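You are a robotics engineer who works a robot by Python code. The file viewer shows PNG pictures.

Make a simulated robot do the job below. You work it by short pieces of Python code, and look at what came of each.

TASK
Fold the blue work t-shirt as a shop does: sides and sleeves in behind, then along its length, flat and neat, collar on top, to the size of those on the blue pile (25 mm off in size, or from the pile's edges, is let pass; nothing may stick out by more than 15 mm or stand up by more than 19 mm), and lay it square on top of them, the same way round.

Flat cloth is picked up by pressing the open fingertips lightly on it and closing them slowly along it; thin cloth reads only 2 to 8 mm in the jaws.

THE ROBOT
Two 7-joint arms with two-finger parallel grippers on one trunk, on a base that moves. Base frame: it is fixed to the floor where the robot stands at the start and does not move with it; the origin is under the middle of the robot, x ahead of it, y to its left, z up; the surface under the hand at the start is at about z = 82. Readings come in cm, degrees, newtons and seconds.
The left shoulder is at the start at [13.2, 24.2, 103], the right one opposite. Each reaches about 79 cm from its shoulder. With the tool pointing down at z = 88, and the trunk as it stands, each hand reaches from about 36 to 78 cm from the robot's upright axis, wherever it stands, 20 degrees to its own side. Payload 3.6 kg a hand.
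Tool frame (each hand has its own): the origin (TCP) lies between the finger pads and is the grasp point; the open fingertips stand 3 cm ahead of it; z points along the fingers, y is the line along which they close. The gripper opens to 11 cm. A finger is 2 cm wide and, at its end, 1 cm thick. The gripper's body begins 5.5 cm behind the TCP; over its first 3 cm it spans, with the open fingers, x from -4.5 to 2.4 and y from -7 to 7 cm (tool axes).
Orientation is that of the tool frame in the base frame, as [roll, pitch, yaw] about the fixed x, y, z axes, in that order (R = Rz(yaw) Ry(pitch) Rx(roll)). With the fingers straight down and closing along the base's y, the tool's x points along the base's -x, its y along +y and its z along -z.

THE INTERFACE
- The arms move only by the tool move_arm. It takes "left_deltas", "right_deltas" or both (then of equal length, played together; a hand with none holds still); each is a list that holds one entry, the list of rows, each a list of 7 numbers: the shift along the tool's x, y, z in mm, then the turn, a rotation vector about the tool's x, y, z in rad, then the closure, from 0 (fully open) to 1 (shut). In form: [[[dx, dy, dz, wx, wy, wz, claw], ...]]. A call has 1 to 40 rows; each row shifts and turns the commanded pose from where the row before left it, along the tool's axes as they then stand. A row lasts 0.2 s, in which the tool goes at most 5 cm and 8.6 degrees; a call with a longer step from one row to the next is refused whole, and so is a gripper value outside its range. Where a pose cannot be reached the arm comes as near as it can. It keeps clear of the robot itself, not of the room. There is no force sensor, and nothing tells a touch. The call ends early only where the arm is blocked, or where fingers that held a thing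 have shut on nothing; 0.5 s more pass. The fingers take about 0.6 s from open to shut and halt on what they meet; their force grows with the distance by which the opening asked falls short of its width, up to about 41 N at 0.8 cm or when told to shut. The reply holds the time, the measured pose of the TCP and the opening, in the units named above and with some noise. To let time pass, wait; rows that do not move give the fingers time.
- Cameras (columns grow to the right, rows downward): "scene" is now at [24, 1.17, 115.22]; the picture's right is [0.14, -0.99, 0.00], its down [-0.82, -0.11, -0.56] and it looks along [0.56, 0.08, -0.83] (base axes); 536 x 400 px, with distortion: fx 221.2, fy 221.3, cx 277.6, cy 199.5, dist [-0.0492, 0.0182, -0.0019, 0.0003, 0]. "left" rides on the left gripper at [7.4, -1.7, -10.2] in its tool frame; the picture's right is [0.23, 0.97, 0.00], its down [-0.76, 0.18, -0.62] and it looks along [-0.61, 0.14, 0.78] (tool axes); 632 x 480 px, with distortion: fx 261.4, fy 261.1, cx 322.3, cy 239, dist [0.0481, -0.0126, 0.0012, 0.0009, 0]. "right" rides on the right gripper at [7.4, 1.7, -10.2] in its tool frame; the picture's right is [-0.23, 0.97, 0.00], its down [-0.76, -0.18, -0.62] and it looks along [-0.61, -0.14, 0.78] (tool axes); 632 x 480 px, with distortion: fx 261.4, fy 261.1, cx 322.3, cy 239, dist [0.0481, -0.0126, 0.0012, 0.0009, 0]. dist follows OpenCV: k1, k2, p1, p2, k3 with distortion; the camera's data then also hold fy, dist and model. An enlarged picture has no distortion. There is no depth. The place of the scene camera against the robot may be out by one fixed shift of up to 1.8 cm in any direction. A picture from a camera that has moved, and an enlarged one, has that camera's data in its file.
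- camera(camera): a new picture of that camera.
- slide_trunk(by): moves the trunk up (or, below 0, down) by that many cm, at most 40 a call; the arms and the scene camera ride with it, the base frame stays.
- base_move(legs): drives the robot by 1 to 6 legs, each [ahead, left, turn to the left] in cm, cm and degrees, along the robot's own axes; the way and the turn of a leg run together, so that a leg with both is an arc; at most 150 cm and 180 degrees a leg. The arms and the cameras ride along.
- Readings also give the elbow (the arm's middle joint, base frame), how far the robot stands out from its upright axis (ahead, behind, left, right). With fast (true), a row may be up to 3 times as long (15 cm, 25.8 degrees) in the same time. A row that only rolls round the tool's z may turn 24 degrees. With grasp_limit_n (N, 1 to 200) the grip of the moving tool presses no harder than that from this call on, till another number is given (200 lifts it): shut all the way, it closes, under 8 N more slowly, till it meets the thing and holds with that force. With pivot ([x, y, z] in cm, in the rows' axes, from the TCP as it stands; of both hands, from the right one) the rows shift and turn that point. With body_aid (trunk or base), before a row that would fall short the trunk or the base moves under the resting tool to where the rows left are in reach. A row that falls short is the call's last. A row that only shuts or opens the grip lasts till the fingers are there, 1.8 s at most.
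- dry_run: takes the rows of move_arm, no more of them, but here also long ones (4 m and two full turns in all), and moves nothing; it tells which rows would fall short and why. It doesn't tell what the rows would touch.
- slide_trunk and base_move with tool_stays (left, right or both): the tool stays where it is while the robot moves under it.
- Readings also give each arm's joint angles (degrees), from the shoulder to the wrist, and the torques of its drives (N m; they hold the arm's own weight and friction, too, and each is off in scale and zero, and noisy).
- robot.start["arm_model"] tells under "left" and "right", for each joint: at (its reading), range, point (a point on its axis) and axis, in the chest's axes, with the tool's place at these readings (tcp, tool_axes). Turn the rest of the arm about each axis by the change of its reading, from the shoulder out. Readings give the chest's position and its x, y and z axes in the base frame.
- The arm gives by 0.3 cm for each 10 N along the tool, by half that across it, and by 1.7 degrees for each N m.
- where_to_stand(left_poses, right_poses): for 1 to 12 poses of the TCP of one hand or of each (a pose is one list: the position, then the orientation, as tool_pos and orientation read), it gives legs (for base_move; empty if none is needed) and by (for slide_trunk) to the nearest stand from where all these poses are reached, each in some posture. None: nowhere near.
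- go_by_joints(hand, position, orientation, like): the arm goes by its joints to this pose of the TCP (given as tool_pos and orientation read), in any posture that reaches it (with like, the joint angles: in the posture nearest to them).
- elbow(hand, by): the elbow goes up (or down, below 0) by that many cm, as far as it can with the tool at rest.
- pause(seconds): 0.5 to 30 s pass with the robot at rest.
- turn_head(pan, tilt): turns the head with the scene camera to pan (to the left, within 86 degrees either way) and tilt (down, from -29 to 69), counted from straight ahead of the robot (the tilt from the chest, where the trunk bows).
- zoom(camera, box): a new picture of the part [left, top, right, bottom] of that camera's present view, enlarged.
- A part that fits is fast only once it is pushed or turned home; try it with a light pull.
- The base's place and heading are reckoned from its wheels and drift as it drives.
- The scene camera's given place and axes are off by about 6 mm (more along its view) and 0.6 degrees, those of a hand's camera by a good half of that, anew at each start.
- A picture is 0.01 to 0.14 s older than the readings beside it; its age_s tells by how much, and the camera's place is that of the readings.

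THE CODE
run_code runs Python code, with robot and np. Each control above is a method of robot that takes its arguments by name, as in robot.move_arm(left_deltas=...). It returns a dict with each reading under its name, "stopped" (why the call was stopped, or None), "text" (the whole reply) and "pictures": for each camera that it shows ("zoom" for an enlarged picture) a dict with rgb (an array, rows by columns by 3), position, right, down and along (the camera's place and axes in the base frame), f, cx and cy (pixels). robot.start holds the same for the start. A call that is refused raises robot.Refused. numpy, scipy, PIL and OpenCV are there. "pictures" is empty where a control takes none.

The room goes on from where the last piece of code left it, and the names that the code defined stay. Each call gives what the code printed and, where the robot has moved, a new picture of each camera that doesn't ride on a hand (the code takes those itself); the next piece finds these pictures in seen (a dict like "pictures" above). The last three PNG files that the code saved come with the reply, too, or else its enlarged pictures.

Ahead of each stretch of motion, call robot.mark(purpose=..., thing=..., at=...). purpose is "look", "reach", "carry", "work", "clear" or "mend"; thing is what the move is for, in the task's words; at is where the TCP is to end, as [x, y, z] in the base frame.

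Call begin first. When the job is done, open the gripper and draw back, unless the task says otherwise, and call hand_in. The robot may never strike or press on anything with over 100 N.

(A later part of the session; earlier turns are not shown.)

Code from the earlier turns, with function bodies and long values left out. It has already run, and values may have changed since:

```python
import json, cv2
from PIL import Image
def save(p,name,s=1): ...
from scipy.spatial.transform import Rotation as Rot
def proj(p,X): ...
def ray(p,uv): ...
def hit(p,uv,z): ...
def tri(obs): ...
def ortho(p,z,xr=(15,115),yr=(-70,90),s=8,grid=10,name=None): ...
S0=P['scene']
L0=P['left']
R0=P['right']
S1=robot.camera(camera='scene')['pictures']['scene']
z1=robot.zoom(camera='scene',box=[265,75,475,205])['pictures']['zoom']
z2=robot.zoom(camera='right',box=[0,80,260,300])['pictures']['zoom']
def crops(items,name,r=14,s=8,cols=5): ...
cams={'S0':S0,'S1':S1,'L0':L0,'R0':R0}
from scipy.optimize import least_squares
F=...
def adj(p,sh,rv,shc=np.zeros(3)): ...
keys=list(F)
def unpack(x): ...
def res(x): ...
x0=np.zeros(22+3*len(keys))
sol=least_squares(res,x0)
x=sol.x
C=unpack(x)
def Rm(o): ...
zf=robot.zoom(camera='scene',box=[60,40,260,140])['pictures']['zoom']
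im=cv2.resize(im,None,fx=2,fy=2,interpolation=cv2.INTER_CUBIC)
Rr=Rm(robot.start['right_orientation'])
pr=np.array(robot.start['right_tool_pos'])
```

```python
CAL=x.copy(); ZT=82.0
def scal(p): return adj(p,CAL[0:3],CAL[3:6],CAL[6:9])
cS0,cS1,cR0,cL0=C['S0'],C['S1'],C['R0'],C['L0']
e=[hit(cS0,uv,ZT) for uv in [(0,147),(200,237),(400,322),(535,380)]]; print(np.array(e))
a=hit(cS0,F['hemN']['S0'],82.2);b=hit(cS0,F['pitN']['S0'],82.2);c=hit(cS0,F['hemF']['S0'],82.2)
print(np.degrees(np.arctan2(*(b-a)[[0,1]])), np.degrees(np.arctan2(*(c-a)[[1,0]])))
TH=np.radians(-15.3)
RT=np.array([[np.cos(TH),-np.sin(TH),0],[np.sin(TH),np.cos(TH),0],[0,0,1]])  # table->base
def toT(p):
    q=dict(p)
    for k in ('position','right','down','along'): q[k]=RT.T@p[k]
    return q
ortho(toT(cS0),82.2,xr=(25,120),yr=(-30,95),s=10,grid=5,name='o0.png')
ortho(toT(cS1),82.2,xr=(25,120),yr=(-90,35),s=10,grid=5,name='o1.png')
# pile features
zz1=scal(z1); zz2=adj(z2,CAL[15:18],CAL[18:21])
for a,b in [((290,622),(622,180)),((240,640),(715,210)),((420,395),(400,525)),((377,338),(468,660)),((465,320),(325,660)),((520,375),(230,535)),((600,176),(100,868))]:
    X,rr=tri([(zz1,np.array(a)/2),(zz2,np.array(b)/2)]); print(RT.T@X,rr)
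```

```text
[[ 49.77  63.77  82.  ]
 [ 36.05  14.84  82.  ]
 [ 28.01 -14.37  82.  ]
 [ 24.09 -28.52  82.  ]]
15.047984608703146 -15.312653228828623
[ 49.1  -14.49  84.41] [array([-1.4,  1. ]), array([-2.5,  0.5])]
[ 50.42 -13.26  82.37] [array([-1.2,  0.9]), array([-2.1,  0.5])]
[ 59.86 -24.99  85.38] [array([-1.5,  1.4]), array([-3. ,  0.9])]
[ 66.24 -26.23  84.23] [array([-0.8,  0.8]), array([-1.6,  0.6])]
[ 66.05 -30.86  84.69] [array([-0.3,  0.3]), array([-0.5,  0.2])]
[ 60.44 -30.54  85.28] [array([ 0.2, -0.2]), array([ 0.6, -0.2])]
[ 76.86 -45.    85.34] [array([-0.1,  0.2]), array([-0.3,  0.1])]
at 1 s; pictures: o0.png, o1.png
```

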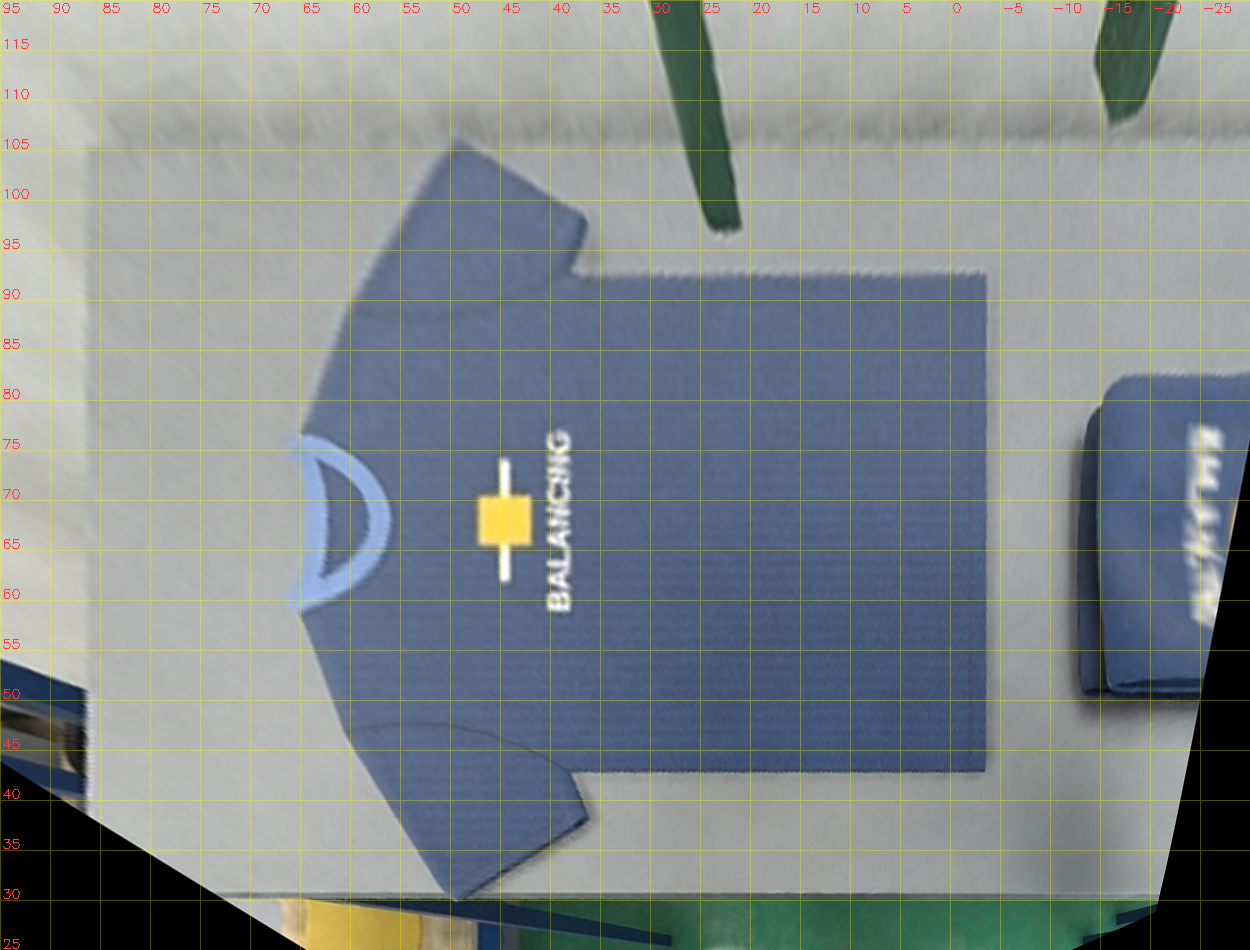

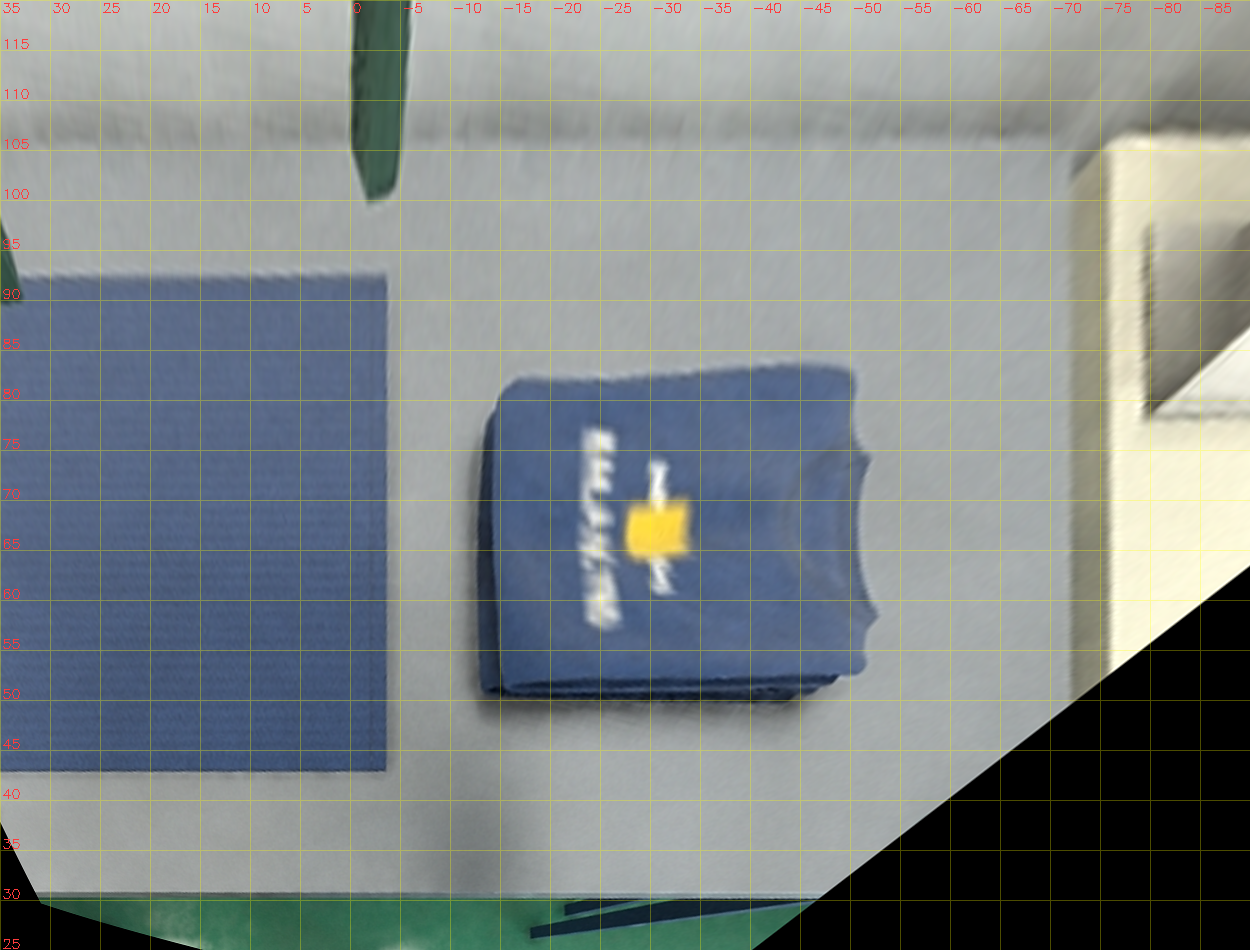

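```python
ortho(toT(zz1),85.0,xr=(42,85),yr=(-56,-6),s=20,grid=5,name='o0.png')
ortho(toT(cR0),85.0,xr=(42,85),yr=(-56,-6),s=20,grid=5,name='o1.png')
z3=robot.zoom(camera='scene',box=[380,125,470,190])['pictures']['zoom']; save(z3,'z1.png',2)
```

```text
at 1 s; pictures: o0.png, o1.png, z1.png
```

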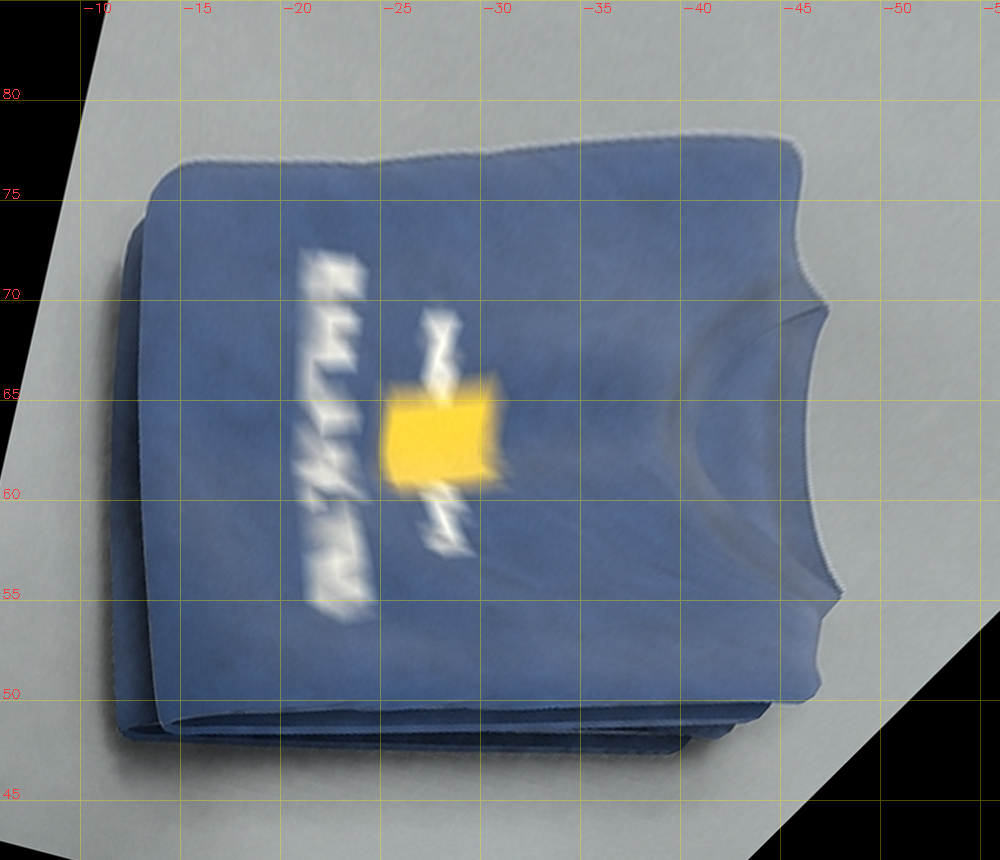

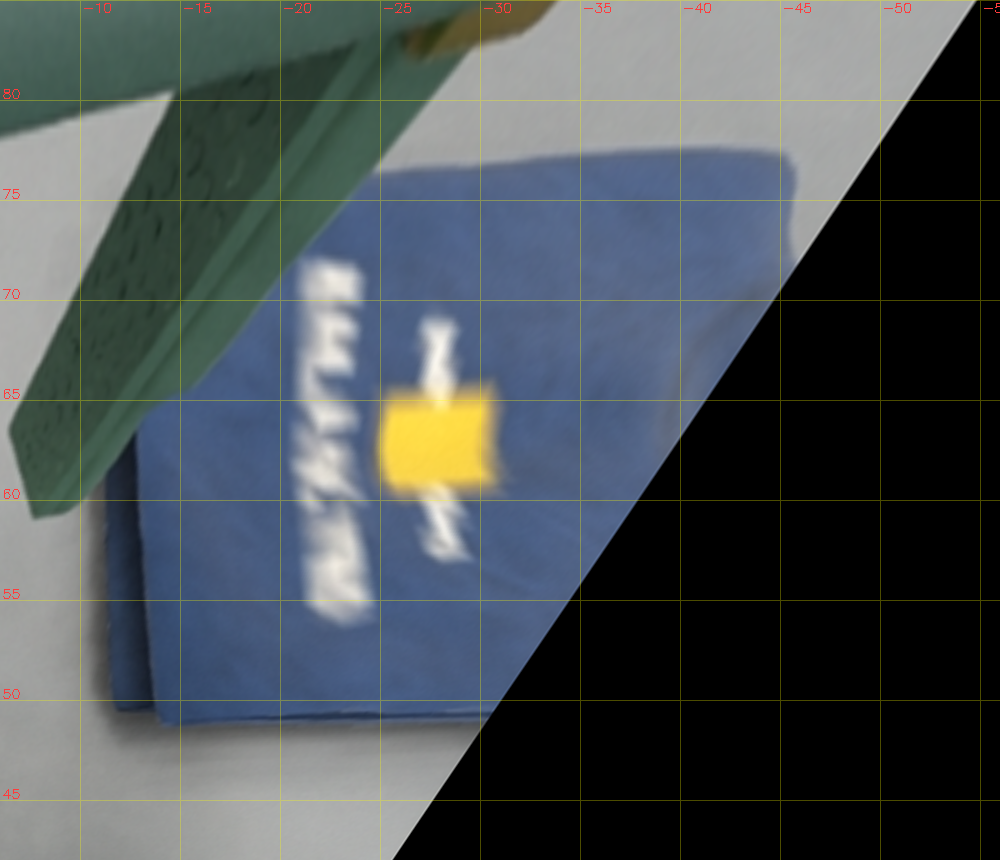

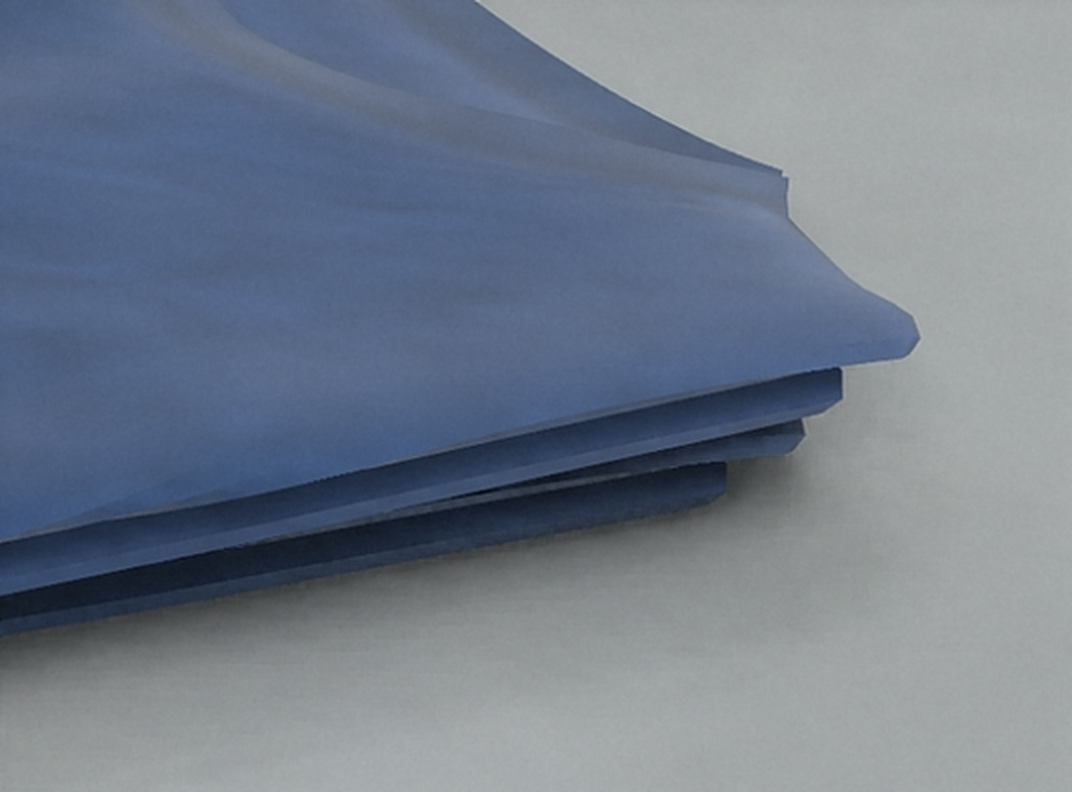

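```python
robot.mark(purpose='look',thing='gap between trunk and table',at=[47,-6.8,107.2])
r=robot.turn_head(pan=0,tilt=69)
S2=robot.camera(camera='scene')['pictures']['scene']; save(S2,'s.png',2)
print({k:v for k,v in S2.items() if k!='rgb'})
def T2B(p): return RT@np.asarray(p,float)
def Rtool(yaw=0,tx=0,ty=0):
    # table frame: fingers down, yaw about vertical; then tilt about table u (tx) and table v (ty)
    return RT@Rot.from_rotvec(np.radians([tx,ty,0])).as_matrix()@Rot.from_euler('z',yaw,degrees=True).as_matrix()@np.diag([-1.,1,-1])
def pose(p,R): return [float(v) for v in T2B(p)]+[float(v) for v in Rot.from_matrix(R).as_euler('xyz',degrees=True)]
for yl,yr in [(90,-90),(-90,90)]:
    w=robot.where_to_stand(left_poses=[pose([81.8,61,85],Rtool(yl))],right_poses=[pose([81.8,-1.5,85],Rtool(yr))]); print(w['text'])
```

```text
{'position': array([ 22.05,   0.02, 113.52]), 'right': array([ 0., -1.,  0.]), 'down': array([-0.93, -0.  , -0.36]), 'along': array([ 0.36,  0.  , -0.93]), 'f': 221.2, 'cx': 277.6, 'cy': 199.5, 'fy': 221.3, 'dist': array([-0.05,  0.02, -0.  ,  0.  ,  0.  ]), 'model': 'radial', 'age_s': 0.039}
legs: [[30.0, 22.5, 0.0], [0.0, 0.0, -15.0]]
by: 20.0
legs: [[30.0, 22.5, 0.0], [0.0, 0.0, -15.0]]
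by: 20.0
at 3 s; pictures: scene, s.png
```

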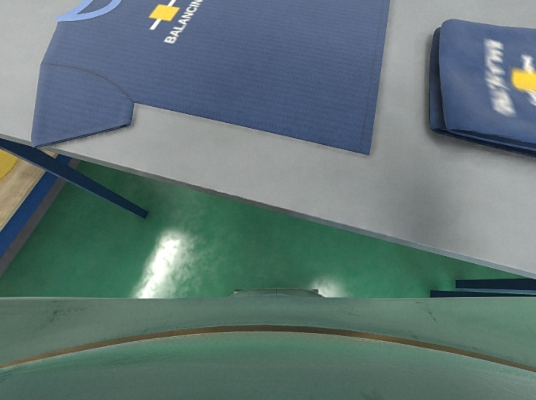

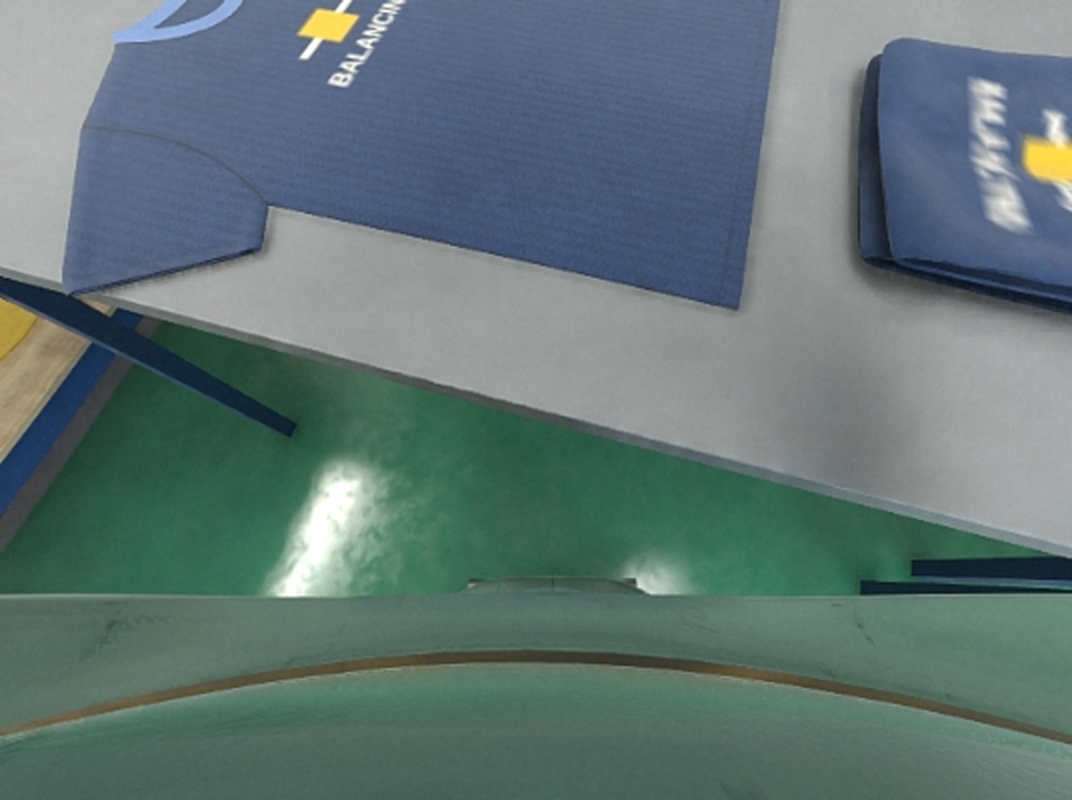

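```python
AM=robot.start['arm_model']
def fk_chest(h,q,full=False):
    m=AM[h]; R=np.eye(3); t=np.zeros(3); pts=[]; axs=[]
    for i in range(7):
        a=np.array(m['axis'][i],float); a/=np.linalg.norm(a); p=np.array(m['point'][i],float)
        pts.append(R@p+t); axs.append(R@a)
        Ri=Rot.from_rotvec(a*np.radians(q[i]-m['at'][i])).as_matrix()
        t=R@(p-Ri@p)+t; R=R@Ri
    P=R@np.array(m['tcp'])+t; Rt=R@np.array(m['tool_axes']).T
    return (P,Rt,np.array(pts),np.array(axs)) if full else (P,Rt)
st=robot.start
Rc=np.array(st['chest axes']).T; pc=np.array(st['chest position'])
for h in ('left','right'):
    P_,R_=fk_chest(h,st[h+'_joint angles']); print(Rc@P_+pc,np.round(Rc@R_,2))
def ik(h,P,R,q0,w=0.02):
    rg=np.array(AM[h]['range']); q=np.clip(np.array(q0,float),rg[:,0]+1,rg[:,1]-1)
    for it in range(80):
        p,r,pts,axs=fk_chest(h,q,True)
        e=np.r_[P-p,20*Rot.from_matrix(R@r.T).as_rotvec()]
        if np.linalg.norm(e)<0.02: break
        J=np.vstack([np.cross(axs,p-pts).T,20*axs.T])
        dq=np.degrees(J.T@np.linalg.solve(J@J.T+1.0*np.eye(6),e))
        dq*=min(1,15/np.abs(dq).max())
        q=np.clip(q+dq,rg[:,0]+1,rg[:,1]-1)
    return q,np.linalg.norm(e)
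def chestT(bu,bv,hd=0):
    Rz=Rot.from_euler('z',hd,degrees=True).as_matrix()
    return Rz@Rc, np.array([bu,bv,0])+Rz@np.array([11.2,0,103.57])
def RtT(yaw=0,tx=0,ty=0): return RT.T@Rtool(yaw,tx,ty)
rng=np.random.default_rng(0)
def sols(h,p,R,base,n=30):
    A,b=chestT(*base); rg=np.array(AM[h]['range']); out=[]
    for i in range(n):
        q,e=ik(h,A.T@(np.array(p)-b),A.T@R,rng.uniform(rg[:,0],rg[:,1]) if i else AM[h]['at'])
        if e<.1 or i==0: out.append((q,e,A@fk_chest(h,q,True)[2][3]+b))
    return out
for yaw in (-90,90):
    print('left',yaw)
    for q,e,el in sols('left',[81.8,61,85],RtT(yaw),(12,30),14): print(np.round(q),round(e,2),np.round(el))
    print('right',-yaw)
    for q,e,el in sols('right',[81.8,-1,85],RtT(-yaw),(12,30),14): print(np.round(q),round(e,2),np.round(el))
```

```text
[ 32.92  24.87 115.36] [[-1.   -0.    0.01]
 [-0.    1.   -0.01]
 [-0.01 -0.01 -1.  ]]
[ 47.02  -6.84 107.23] [[-1.    0.   -0.01]
 [ 0.    1.   -0.  ]
 [ 0.01 -0.   -1.  ]]
left -90
[ 122.   27. -124.   49.  -90.   93. -171.] 38.88 [ 53.  66. 108.]
[124. -11. 129.  48. -99. -90. -90.] 0.02 [ 55.  50. 109.]
[  97.   27.  -57.   48. -163.  129.   59.] 0.02 [54. 66. 99.]
[ 108.   30.  -86.   48.  124. -113.  -35.] 0.01 [ 54.  67. 103.]
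[ 125.   24. -135.   48.  154.  -89.  -51.] 0.0 [ 54.  65. 110.]
right 90
[ 122.   27. -124.   49.  -90.   93. -171.] 38.86 [ 53.  -6. 108.]
[  87.   14.  -15.   48.   85. -153.  -24.] 0.0 [54. -1. 95.]
[ 128.   21. -146.   48.  -66.   85.   75.] 0.02 [ 54.  -4. 111.]
[ 87.  -0.  18.  48.  97. 153.  11.] 0.0 [55.  5. 94.]
[  99.   28.  -64.   48. -155.  125.   62.] 0.0 [ 54.  -6. 100.]
left 90
[ 110.   30.  -92.   48. -123.  110. -107.] 0.01 [ 54.  67. 104.]
[  91.   -7.   37.   48.   17. -144.  124.] 0.0 [55. 52. 96.]
[  91.   -7.   37.   48.   17. -144.  124.] 0.0 [55. 52. 96.]
[  98.  -13.   61.   48.  -18. -129.  107.] 0.0 [56. 49. 99.]
[ 120.   28. -118.   48.  143.  -97.  135.] 0.02 [ 54.  66. 108.]
right -90
[ 114.   29. -102.   48. -113.  104. -105.] 0.01 [ 54.  -7. 105.]
[ 101.   29.  -69.   48. -149.  122. -115.] 0.01 [ 54.  -7. 100.]
[ 116.   29. -107.   48.  136. -102.  139.] 0.01 [ 54.  -7. 106.]
[  99.   28.  -64.   48. -155.  125. -118.] 0.0 [ 54.  -6. 100.]
[ 118.   29. -112.   48. -103.  100. -104.] 0.01 [ 54.  -7. 107.]
[ 111.   30.  -94.   48.  128. -109.  143.] 0.0 [ 54.  -7. 104.]
[ 110.  -16.   92.   48.  -57. -109.   93.] 0.0 [ 56.  12. 104.]
[ 128.   21. -146.   48.  -66.   85. -105.] 0.02 [ 54.  -4. 111.]
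at 3 s; pictures: none, as the robot has not moved
```

```python
print('leg foot',RT.T@hit(cS0,(158,255),0),'right legs',RT.T@hit(cS1,(406,305),0))
tT=np.zeros(3); LAST=dict(r)
def Rz(d): return Rot.from_euler('z',d,degrees=True).as_matrix()
def T2B(p): return RT@np.asarray(p,float)+tT
def B2T(p): return RT.T@(np.asarray(p,float)-tT)
def toT(p):
    q=dict(p)
    for k in ('right','down','along'): q[k]=RT.T@p[k]
    q['position']=B2T(p['position']); return q
def upd(r):
    LAST.update({k:v for k,v in r.items() if k!='pictures'}); return r
def cal(p,c):
    if c=='scene': return adj(p,Rz(LAST['robot x, y, heading'][2])@CAL[0:3],CAL[3:6],CAL[6:9])
    return adj(p,np.zeros(3),CAL[12:15] if c=='left' else CAL[18:21])
def shot(c='scene',box=None):
    p=robot.camera(camera=c)['pictures'][c] if box is None else robot.zoom(camera=c,box=box)['pictures']['zoom']
    return toT(cal(p,c))
def baseT():
    x,y,h=LAST['robot x, y, heading']; p=B2T([x,y,0]); return p[0],p[1],h-np.degrees(np.arctan2(RT[1,0],RT[0,0]))
def leg_to(u,v,hd=0):
    bu,bv,bh=baseT(); d=(Rz(bh).T@np.array([u-bu,v-bv,0]))[:2]; t=np.radians(hd-bh)
    if abs(t)>1e-3:
        V=np.array([[np.sin(t),-(1-np.cos(t))],[1-np.cos(t),np.sin(t)]])/t; d=np.linalg.solve(V,d)
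    return [float(d[0]),float(d[1]),float(hd-bh)]
def toolT(h): return B2T(LAST[h+'_tool_pos']), RT.T@Rm(LAST[h+'_orientation'])
def state():
    for h in ('left','right'):
        p,R=toolT(h); print(h,p,'z',R[:,2],'x',R[:,0],'w',LAST[h+'_gripper_width'],'q',LAST[h+'_joint angles'],'tq',LAST[h+'_joint torques'][:4])
    print('base',np.round(baseT(),2),'chest',B2T(LAST['chest position']),LAST['chest axes'][0],'trunk',LAST['trunk travel left (down, up)'],'stopped',LAST['stopped'],'t',LAST['t'])
print(leg_to(11.5,30))
robot.mark(purpose='reach',thing='blue work t-shirt',at=[float(v) for v in T2B([58.5,23,107])])
upd(robot.turn_head(pan=0,tilt=54))
r=upd(robot.base_move(legs=[leg_to(11.5,30)])); print(r['text']); state()
s=shot(); save(s,'s.png',2); ortho(s,82.2,xr=(25,120),yr=(-30,95),s=10,grid=5,name='o0.png')
```

```text
leg foot [34.75 81.73 -0.  ] right legs [ 34.06 -67.39   0.  ]
[15.245306193995434, 28.563071126165593, -15.500000000000002]
t: 10.7
left_tool_pos: [54.46, 40.03, 115.31]
left_orientation: [-179.5, 0.2, 166.5]
left_gripper_width: 11.0
left_joint angles: [164.9, 56.0, -88.4, 115.4, -102.4, 155.0, -172.8]
left_joint torques: [9.4, -6.46, 3.54, -2.8, 0.12, 0.24, 0.0]
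left_elbow: [51.3, 64.89, 119.61]
right_tool_pos: [60.66, 5.86, 107.17]
right_orientation: [-179.8, -0.4, 166.2]
right_gripper_width: 11.0
right_joint angles: [143.7, 22.5, -91.4, 95.6, -98.2, 122.8, -147.0]
right_joint torques: [12.48, 1.41, 5.79, -2.83, 0.1, 0.1, 0.05]
right_elbow: [45.2, -17.81, 120.31]
trunk travel left (down, up): [-14.9, 61.4]
robot x, y, heading: [16.48, 23.81, -13.3]
stands out: [53.0, 32.0, 55.0, 39.0]
chest position: [27.55, 20.9, 103.57]
chest axes: [[0.9228, -0.2231, -0.3142], [0.235, 0.972, -0.0001], [0.3054, -0.0737, 0.9494]]
head pan, tilt: [0.1, 54.0]
stopped in leg 1: the robot was blocked (the scanner: something stands in the base's way); the commanded pose is now the measured one
left [ 41.97  52.98 115.31] z [ 0.   -0.01 -1.  ] x [-1.   -0.03 -0.  ] w 11.0 q [164.9, 56.0, -88.4, 115.4, -102.4, 155.0, -172.8] tq [9.4, -6.46, 3.54, -2.8]
right [ 56.96  21.66 107.17] z [-0.01 -0.   -1.  ] x [-1.   -0.03  0.01] w 11.0 q [143.7, 22.5, -91.4, 95.6, -98.2, 122.8, -147.0] tq [12.48, 1.41, 5.79, -2.83]
base [ 9.61 27.31  2.  ] chest [ 21.06  27.43 103.57] [0.9228, -0.2231, -0.3142] trunk [-14.9, 61.4] stopped stopped in leg 1: the robot was blocked (the scanner: something stands in the base's way); the commanded pose is now the measured one t 10.7
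at 11 s; pictures: scene, s.png, o0.png
```

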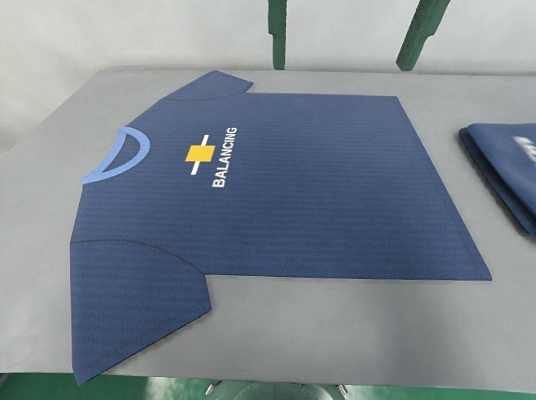

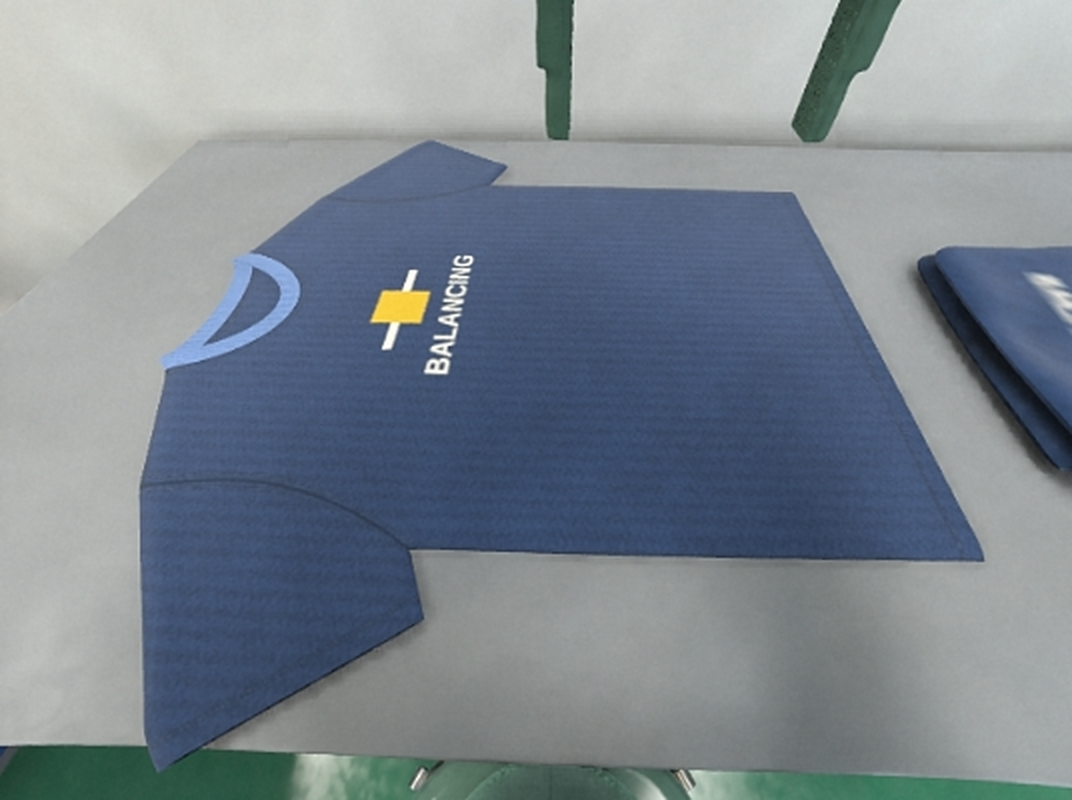

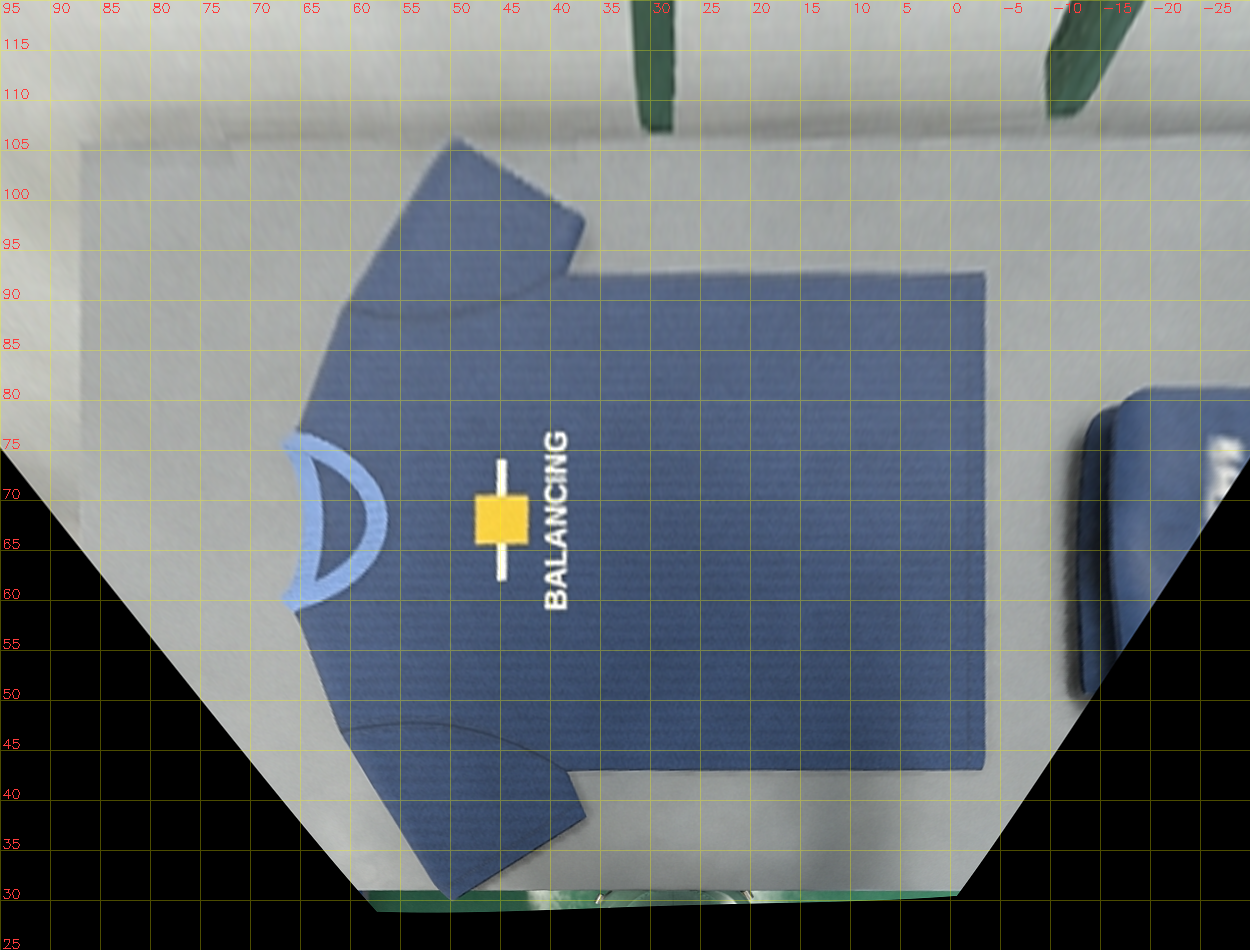

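```python
from scipy.interpolate import PchipInterpolator
from scipy.spatial.transform import Slerp
CMD={}
def sync(h=None):
    for k in ([h] if h else ['left','right']):
        p,R=toolT(k); c=CMD[k][2] if k in CMD else 0.
        CMD[k]=(p,R,c)
sync()
def claw(w): return float(np.clip(1-w/11.0,0,1))
def path(h,wps,ease=True):
    """wps: list of (nrows,pos,R or None,claw or None); smooth through them"""
    p,R,c=CMD[h]; ts=[0];ps=[p];Rs=[R];cs=[c]
    for n,pp,RR,cc in wps:
        ts.append(ts[-1]+n); ps.append(np.array(pp,float) if pp is not None else ps[-1]); Rs.append(RR if RR is not None else Rs[-1]); cs.append(cc if cc is not None else cs[-1])
    N=ts[-1]; t=np.arange(1,N+1)
    f=PchipInterpolator(ts,np.array(ps)) if len(ts)>2 else None
    if f is None:
        a=t/N
        if ease and N>3: a=0.5*a+0.5*(0.5-0.5*np.cos(np.pi*a))
        Pp=ps[0]+a[:,None]*(ps[1]-ps[0])
    else: Pp=f(t)
    RR=Slerp(ts,Rot.from_matrix(np.array(Rs)))(t).as_matrix()
    return list(zip(Pp,RR,np.interp(t,ts,cs)))
def rows(h,pl):
    p,R,c=CMD[h]; out=[]
    for pp,RR,cc in pl:
        out.append([float(v) for v in np.r_[R.T@(pp-p)*10,Rot.from_matrix(R.T@RR).as_rotvec(),cc]]); p,R=pp,RR
    return out
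def dry(L=None,Rr=None):
    kw={}
    if L: kw['left_deltas']=[rows('left',L)]
    if Rr: kw['right_deltas']=[rows('right',Rr)]
    for k,v in kw.items():
        a=np.array(v[0]); print(k,len(a),'max step',np.linalg.norm(a[:,:3],axis=1).max().round(1),np.degrees(np.linalg.norm(a[:,3:6],axis=1).max()).round(1))
    print(robot.dry_run(**kw)['text'])
def go(L=None,Rr=None,quiet=False,**k2):
    kw={}
    if L: kw['left_deltas']=[rows('left',L)]
    if Rr: kw['right_deltas']=[rows('right',Rr)]
    r=upd(robot.move_arm(**kw,**k2))
    if L: CMD['left']=L[-1]
    if Rr: CMD['right']=Rr[-1]
    if r['stopped']: print('STOPPED',r['stopped']); sync()
    if not quiet:
        state()
        for h in ('left','right'): print(h,'meas-cmd',toolT(h)[0]-CMD[h][0], np.degrees(Rot.from_matrix(toolT(h)[1]@CMD[h][1].T).as_rotvec()))
    return r
def mark(purpose,p,thing='blue work t-shirt'): robot.mark(purpose=purpose,thing=thing,at=[float(v) for v in T2B(p)])
L=path('left',[(16,[81.8,60.5,85],RtT(90),claw(4.5))]); Rr=path('right',[(16,[81.8,-1.7,85],RtT(-90),claw(4.5))])
dry(L,Rr)
print(LAST['right_tool_pos'])
```

```text
left_deltas 16 max step 40.5 5.5
right_deltas 16 max step 32.5 5.7
every row is in reach
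[60.66, 5.86, 107.17]
at 11 s; pictures: scene
```

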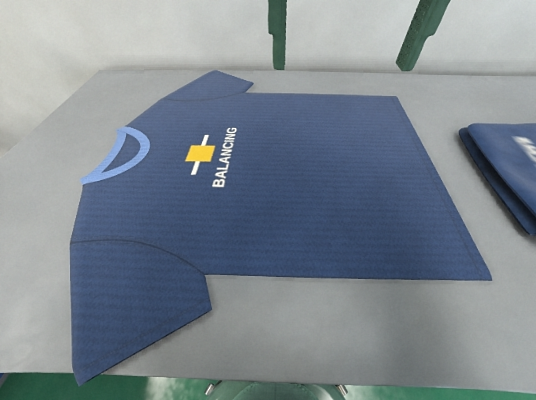

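```python
mark('reach',[81.8,60.6,85])
L=path('left',[(12,[77,59.5,96],RtT(85),claw(4.5)),(6,[81.8,60.6,87.2],RtT(90),claw(4.5))])
Rr=path('right',[(12,[78,0.5,94],RtT(-85),claw(4.5)),(6,[81.8,-1.6,87.2],RtT(-90),claw(4.5))])
dry(L,Rr); go(L,Rr)
l=shot('left'); rr=shot('right'); s=shot()
save(l,'l.png',1.6); save(rr,'r.png',1.6); save(s,'s.png',2)
```

```text
left_deltas 18 max step 46.3 6.9
right_deltas 18 max step 37.6 7.2
every row is in reach
left [81.76 60.59 87.34] z [-0.  0. -1.] x [-0. -1.  0.] w 4.49 q [111.9, 12.5, -92.4, 11.8, -125.3, 114.0, -130.1] tq [26.96, -0.96, 1.65, 0.04]
right [81.8  -1.67 87.22] z [-0.    0.01 -1.  ] x [-0.    1.    0.01] w 4.49 q [116.3, 25.1, -104.4, 39.4, -111.1, 107.8, -109.4] tq [18.37, 0.04, 3.92, -1.03]
base [ 9.61 27.31  2.  ] chest [ 21.1   27.43 103.52] [0.9226, -0.223, -0.3149] trunk [-14.9, 61.4] stopped None t 15.5
left meas-cmd [-0.04 -0.01  0.14] [ 0.   0.1 -0.1]
right meas-cmd [ 0.   -0.07  0.02] [0.3 0.2 0. ]
at 16 s; pictures: scene, l.png, r.png, s.png
```

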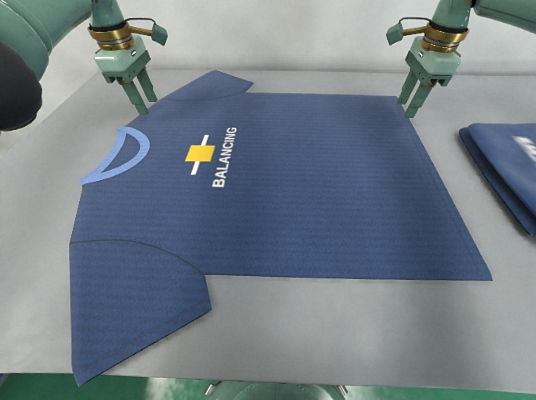

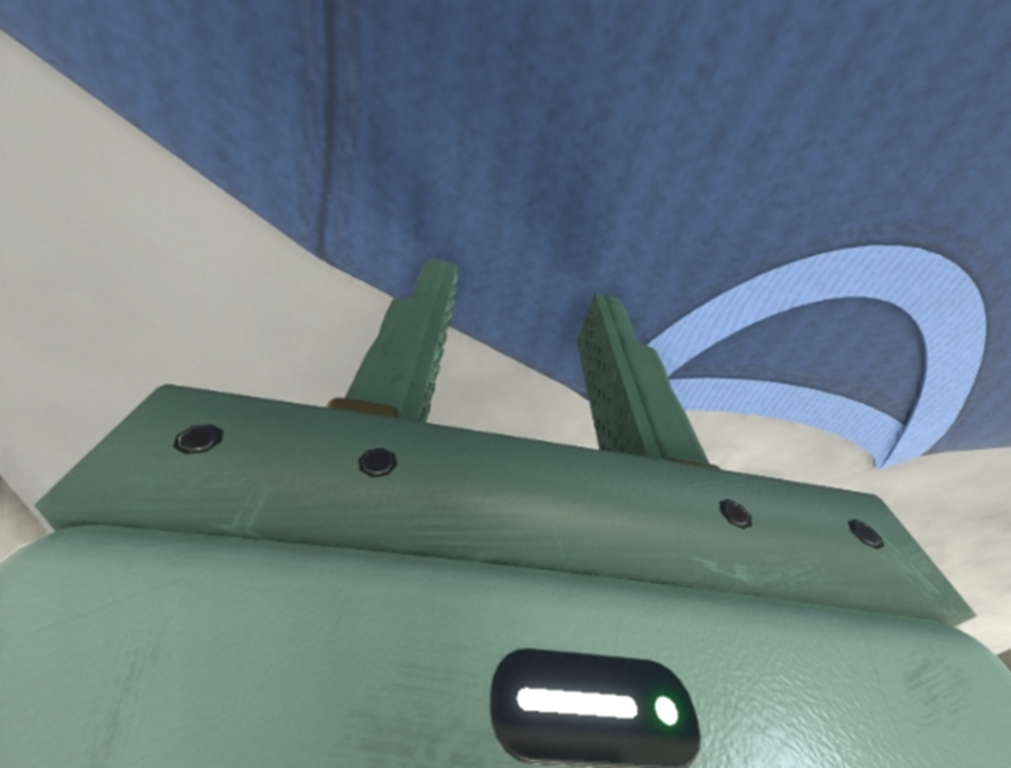

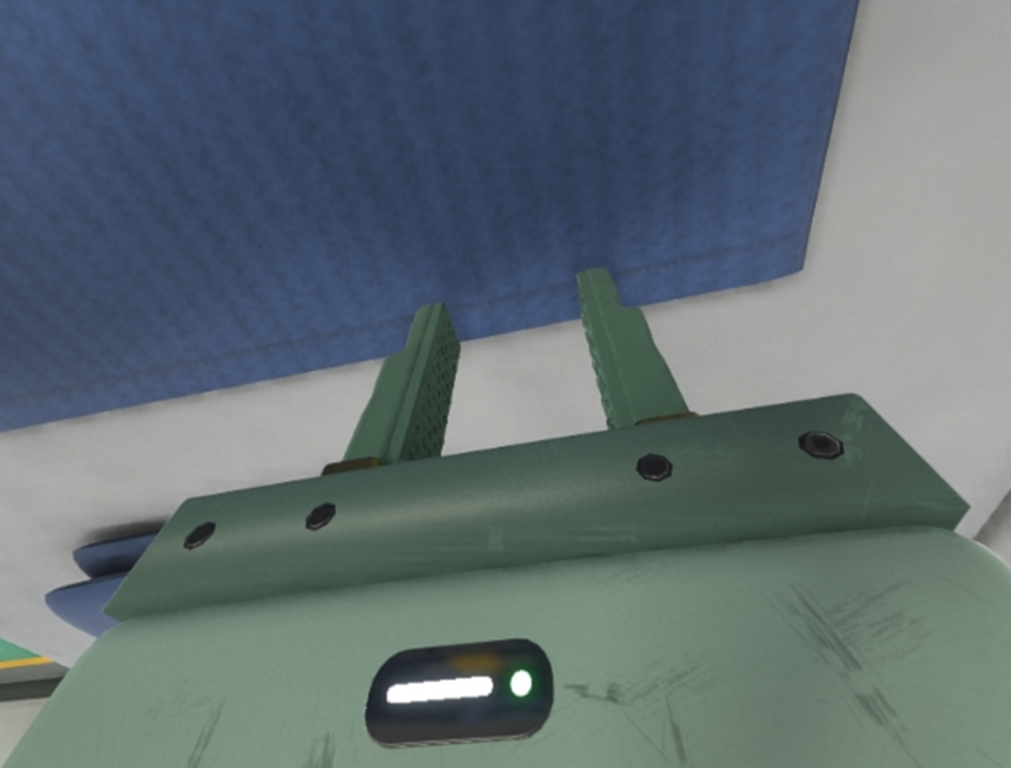

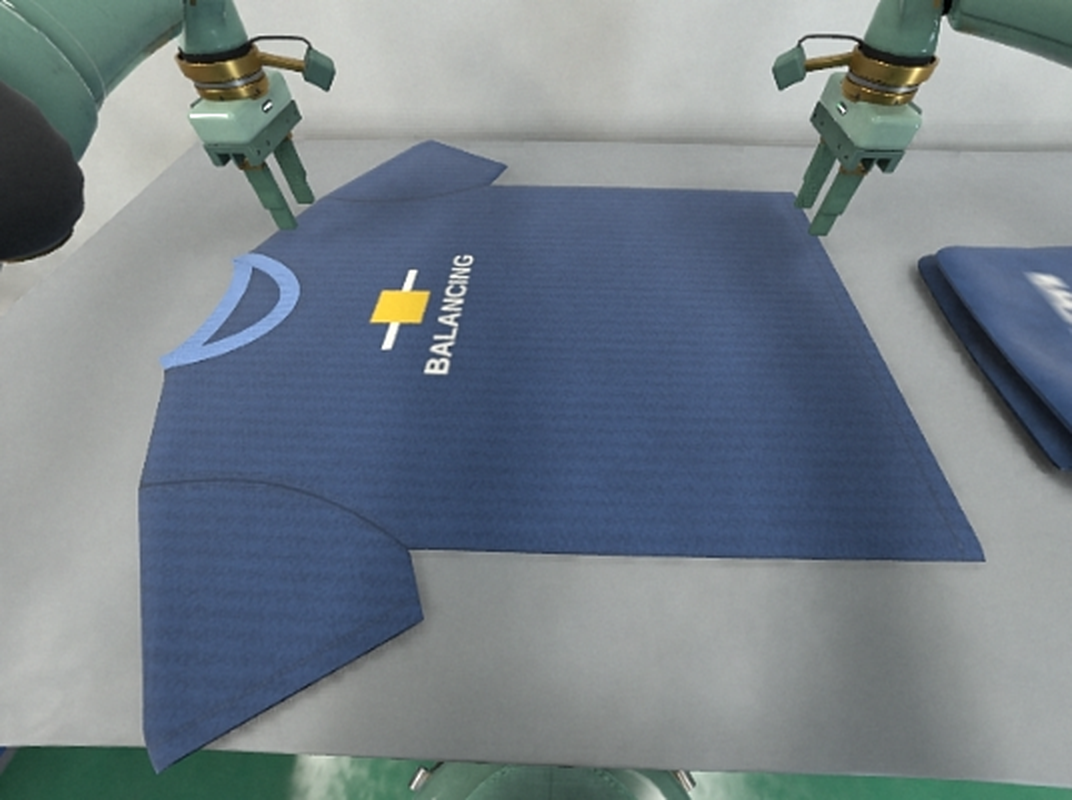

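```python
def side(ims,name): Image.fromarray(np.hstack(ims)).save(name)
side([ortho(l,82.3,xr=(56,100),yr=(48,72),s=20,grid=2),ortho(rr,82.3,xr=(56,100),yr=(-12,12),s=20,grid=2)],'o0.png')
```

```text
at 16 s; pictures: o0.png
```

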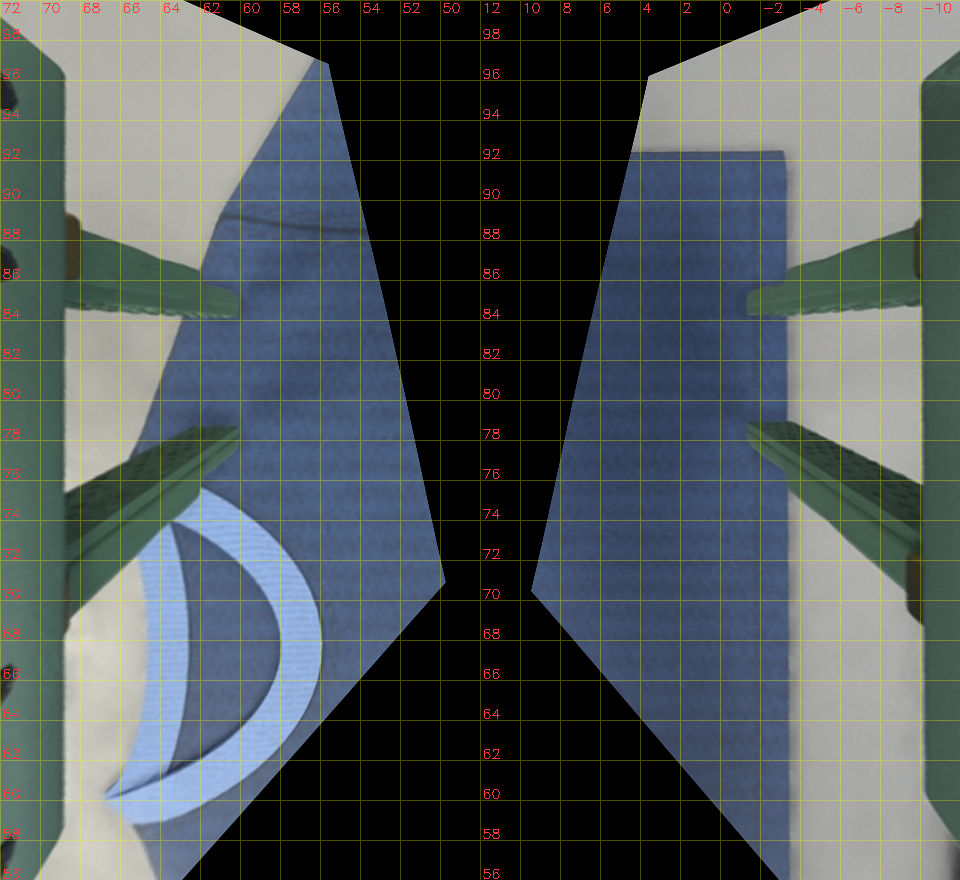

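```python
def brief():
    print(' | '.join(f"{h[0]} z={toolT(h)[0][2]:.2f} cmd={CMD[h][0][2]:.2f} w={LAST[h+'_gripper_width']} tq={LAST[h+'_joint torques'][:6]}" for h in ('left','right')))
go(path('left',[(4,[81.7,61.0,85.7],None,None)]),path('right',[(4,[81.7,-1.5,85.7],None,None)]),quiet=True); brief()
go(path('left',[(1,[81.7,61.0,85.35],None,None)]),path('right',[(1,[81.7,-1.5,85.35],None,None)]),quiet=True); brief()
go(path('left',[(1,[81.7,61.0,85.05],None,None)]),path('right',[(1,[81.7,-1.5,85.05],None,None)]),quiet=True); brief()
```

```text
l z=85.88 cmd=85.70 w=4.49 tq=[26.86, -0.88, 2.25, 0.29, 0.1, 0.2] | r z=85.80 cmd=85.70 w=4.49 tq=[17.96, -0.4, 3.86, -1.0, 0.08, 0.02]
l z=85.44 cmd=85.35 w=4.49 tq=[27.32, 0.6, 2.43, 0.51, 0.13, 0.21] | r z=85.43 cmd=85.35 w=4.49 tq=[18.27, 0.31, 3.95, -1.62, 0.22, 0.16]
l z=85.29 cmd=85.05 w=4.49 tq=[25.66, 0.01, 2.23, 0.49, 0.08, 0.22] | r z=85.13 cmd=85.05 w=4.49 tq=[19.09, 0.44, 4.41, -1.12, 0.08, 0.11]
at 18 s; pictures: scene
```

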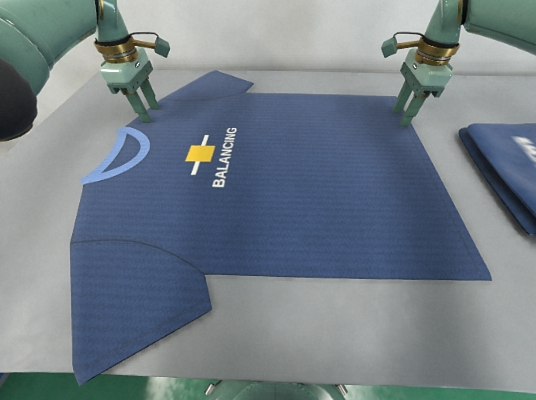

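```python
go(path('left',[(1,[81.7,61.0,84.9],None,None)]),path('right',[(1,[81.7,-1.5,84.75],None,None)]),quiet=True); brief()
l=shot('left',[200,120,450,300]); rr=shot('right',[200,120,450,300]); side([l['rgb'],rr['rgb']],'h.png')
```

```text
l z=85.26 cmd=84.90 w=4.49 tq=[24.3, 0.43, 2.15, 0.56, 0.17, 0.32] | r z=84.83 cmd=84.75 w=4.49 tq=[18.5, -0.22, 3.66, -1.27, 0.04, 0.17]
at 19 s; pictures: scene, h.png
```

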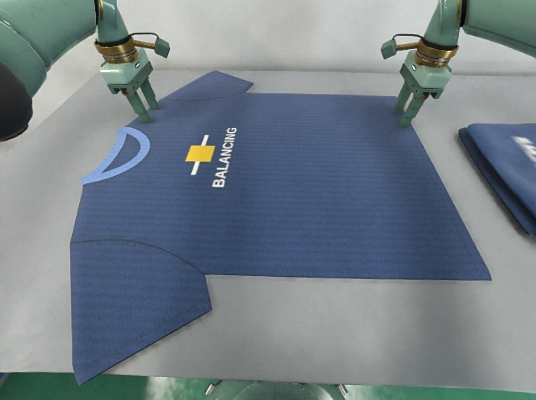

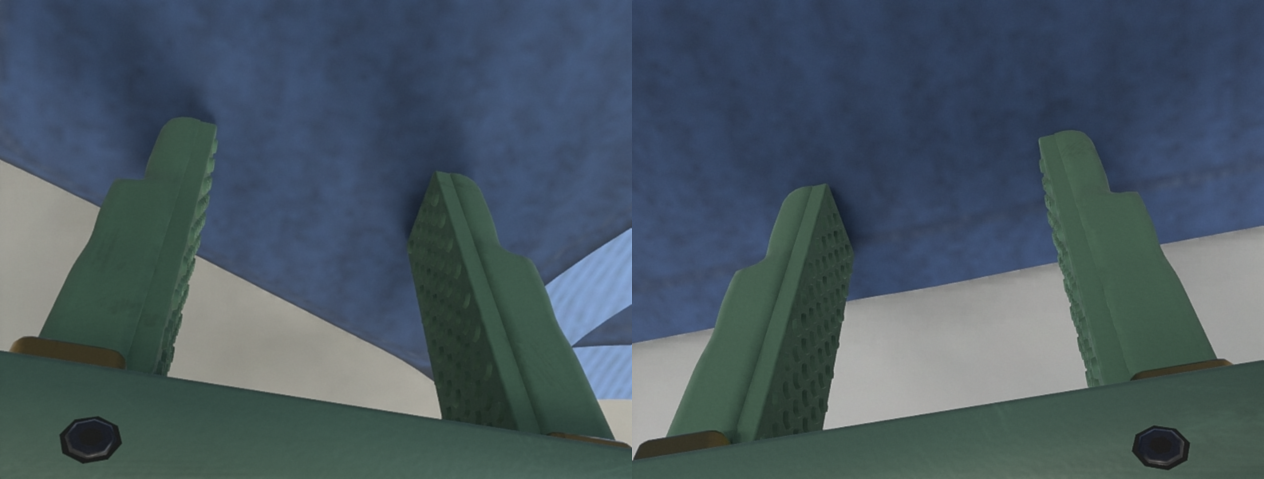

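```python
for z in (84.45,84.2,83.95):
    go(None,path('right',[(1,[81.7,-1.5,z],None,None)]),quiet=True); brief()
    if toolT('right')[0][2]-z>0.28: break
```

```text
l z=85.27 cmd=84.90 w=4.49 tq=[24.14, 0.54, 2.19, 0.49, 0.14, 0.27] | r z=84.74 cmd=84.45 w=4.49 tq=[16.72, -0.39, 3.32, -0.68, 0.14, -0.03]
at 19 s; pictures: scene
```

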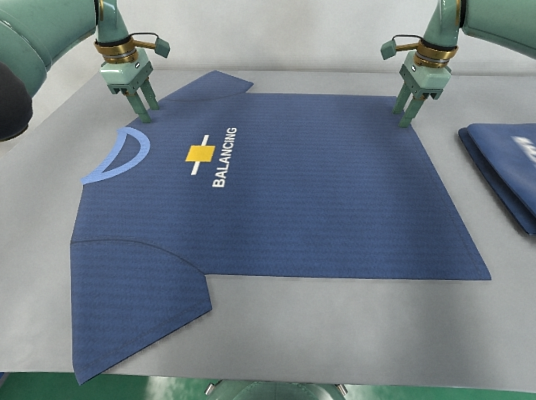

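```python
mark('work',[81.7,61,85])
go(path('left',[(10,None,None,1.0)]),path('right',[(10,None,None,1.0)]),quiet=True); brief()
l=shot('left',[200,120,450,300]); rr=shot('right',[200,120,450,300]); side([l['rgb'],rr['rgb']],'h.png')
s=shot(); save(s,'s.png',2)
```

```text
l z=85.26 cmd=84.90 w=0.48 tq=[24.22, -0.14, 2.04, 0.42, 0.14, 0.3] | r z=84.71 cmd=84.45 w=0.4 tq=[16.74, 0.29, 3.62, -0.57, 0.09, 0.18]
at 29 s; pictures: scene, h.png, s.png
```

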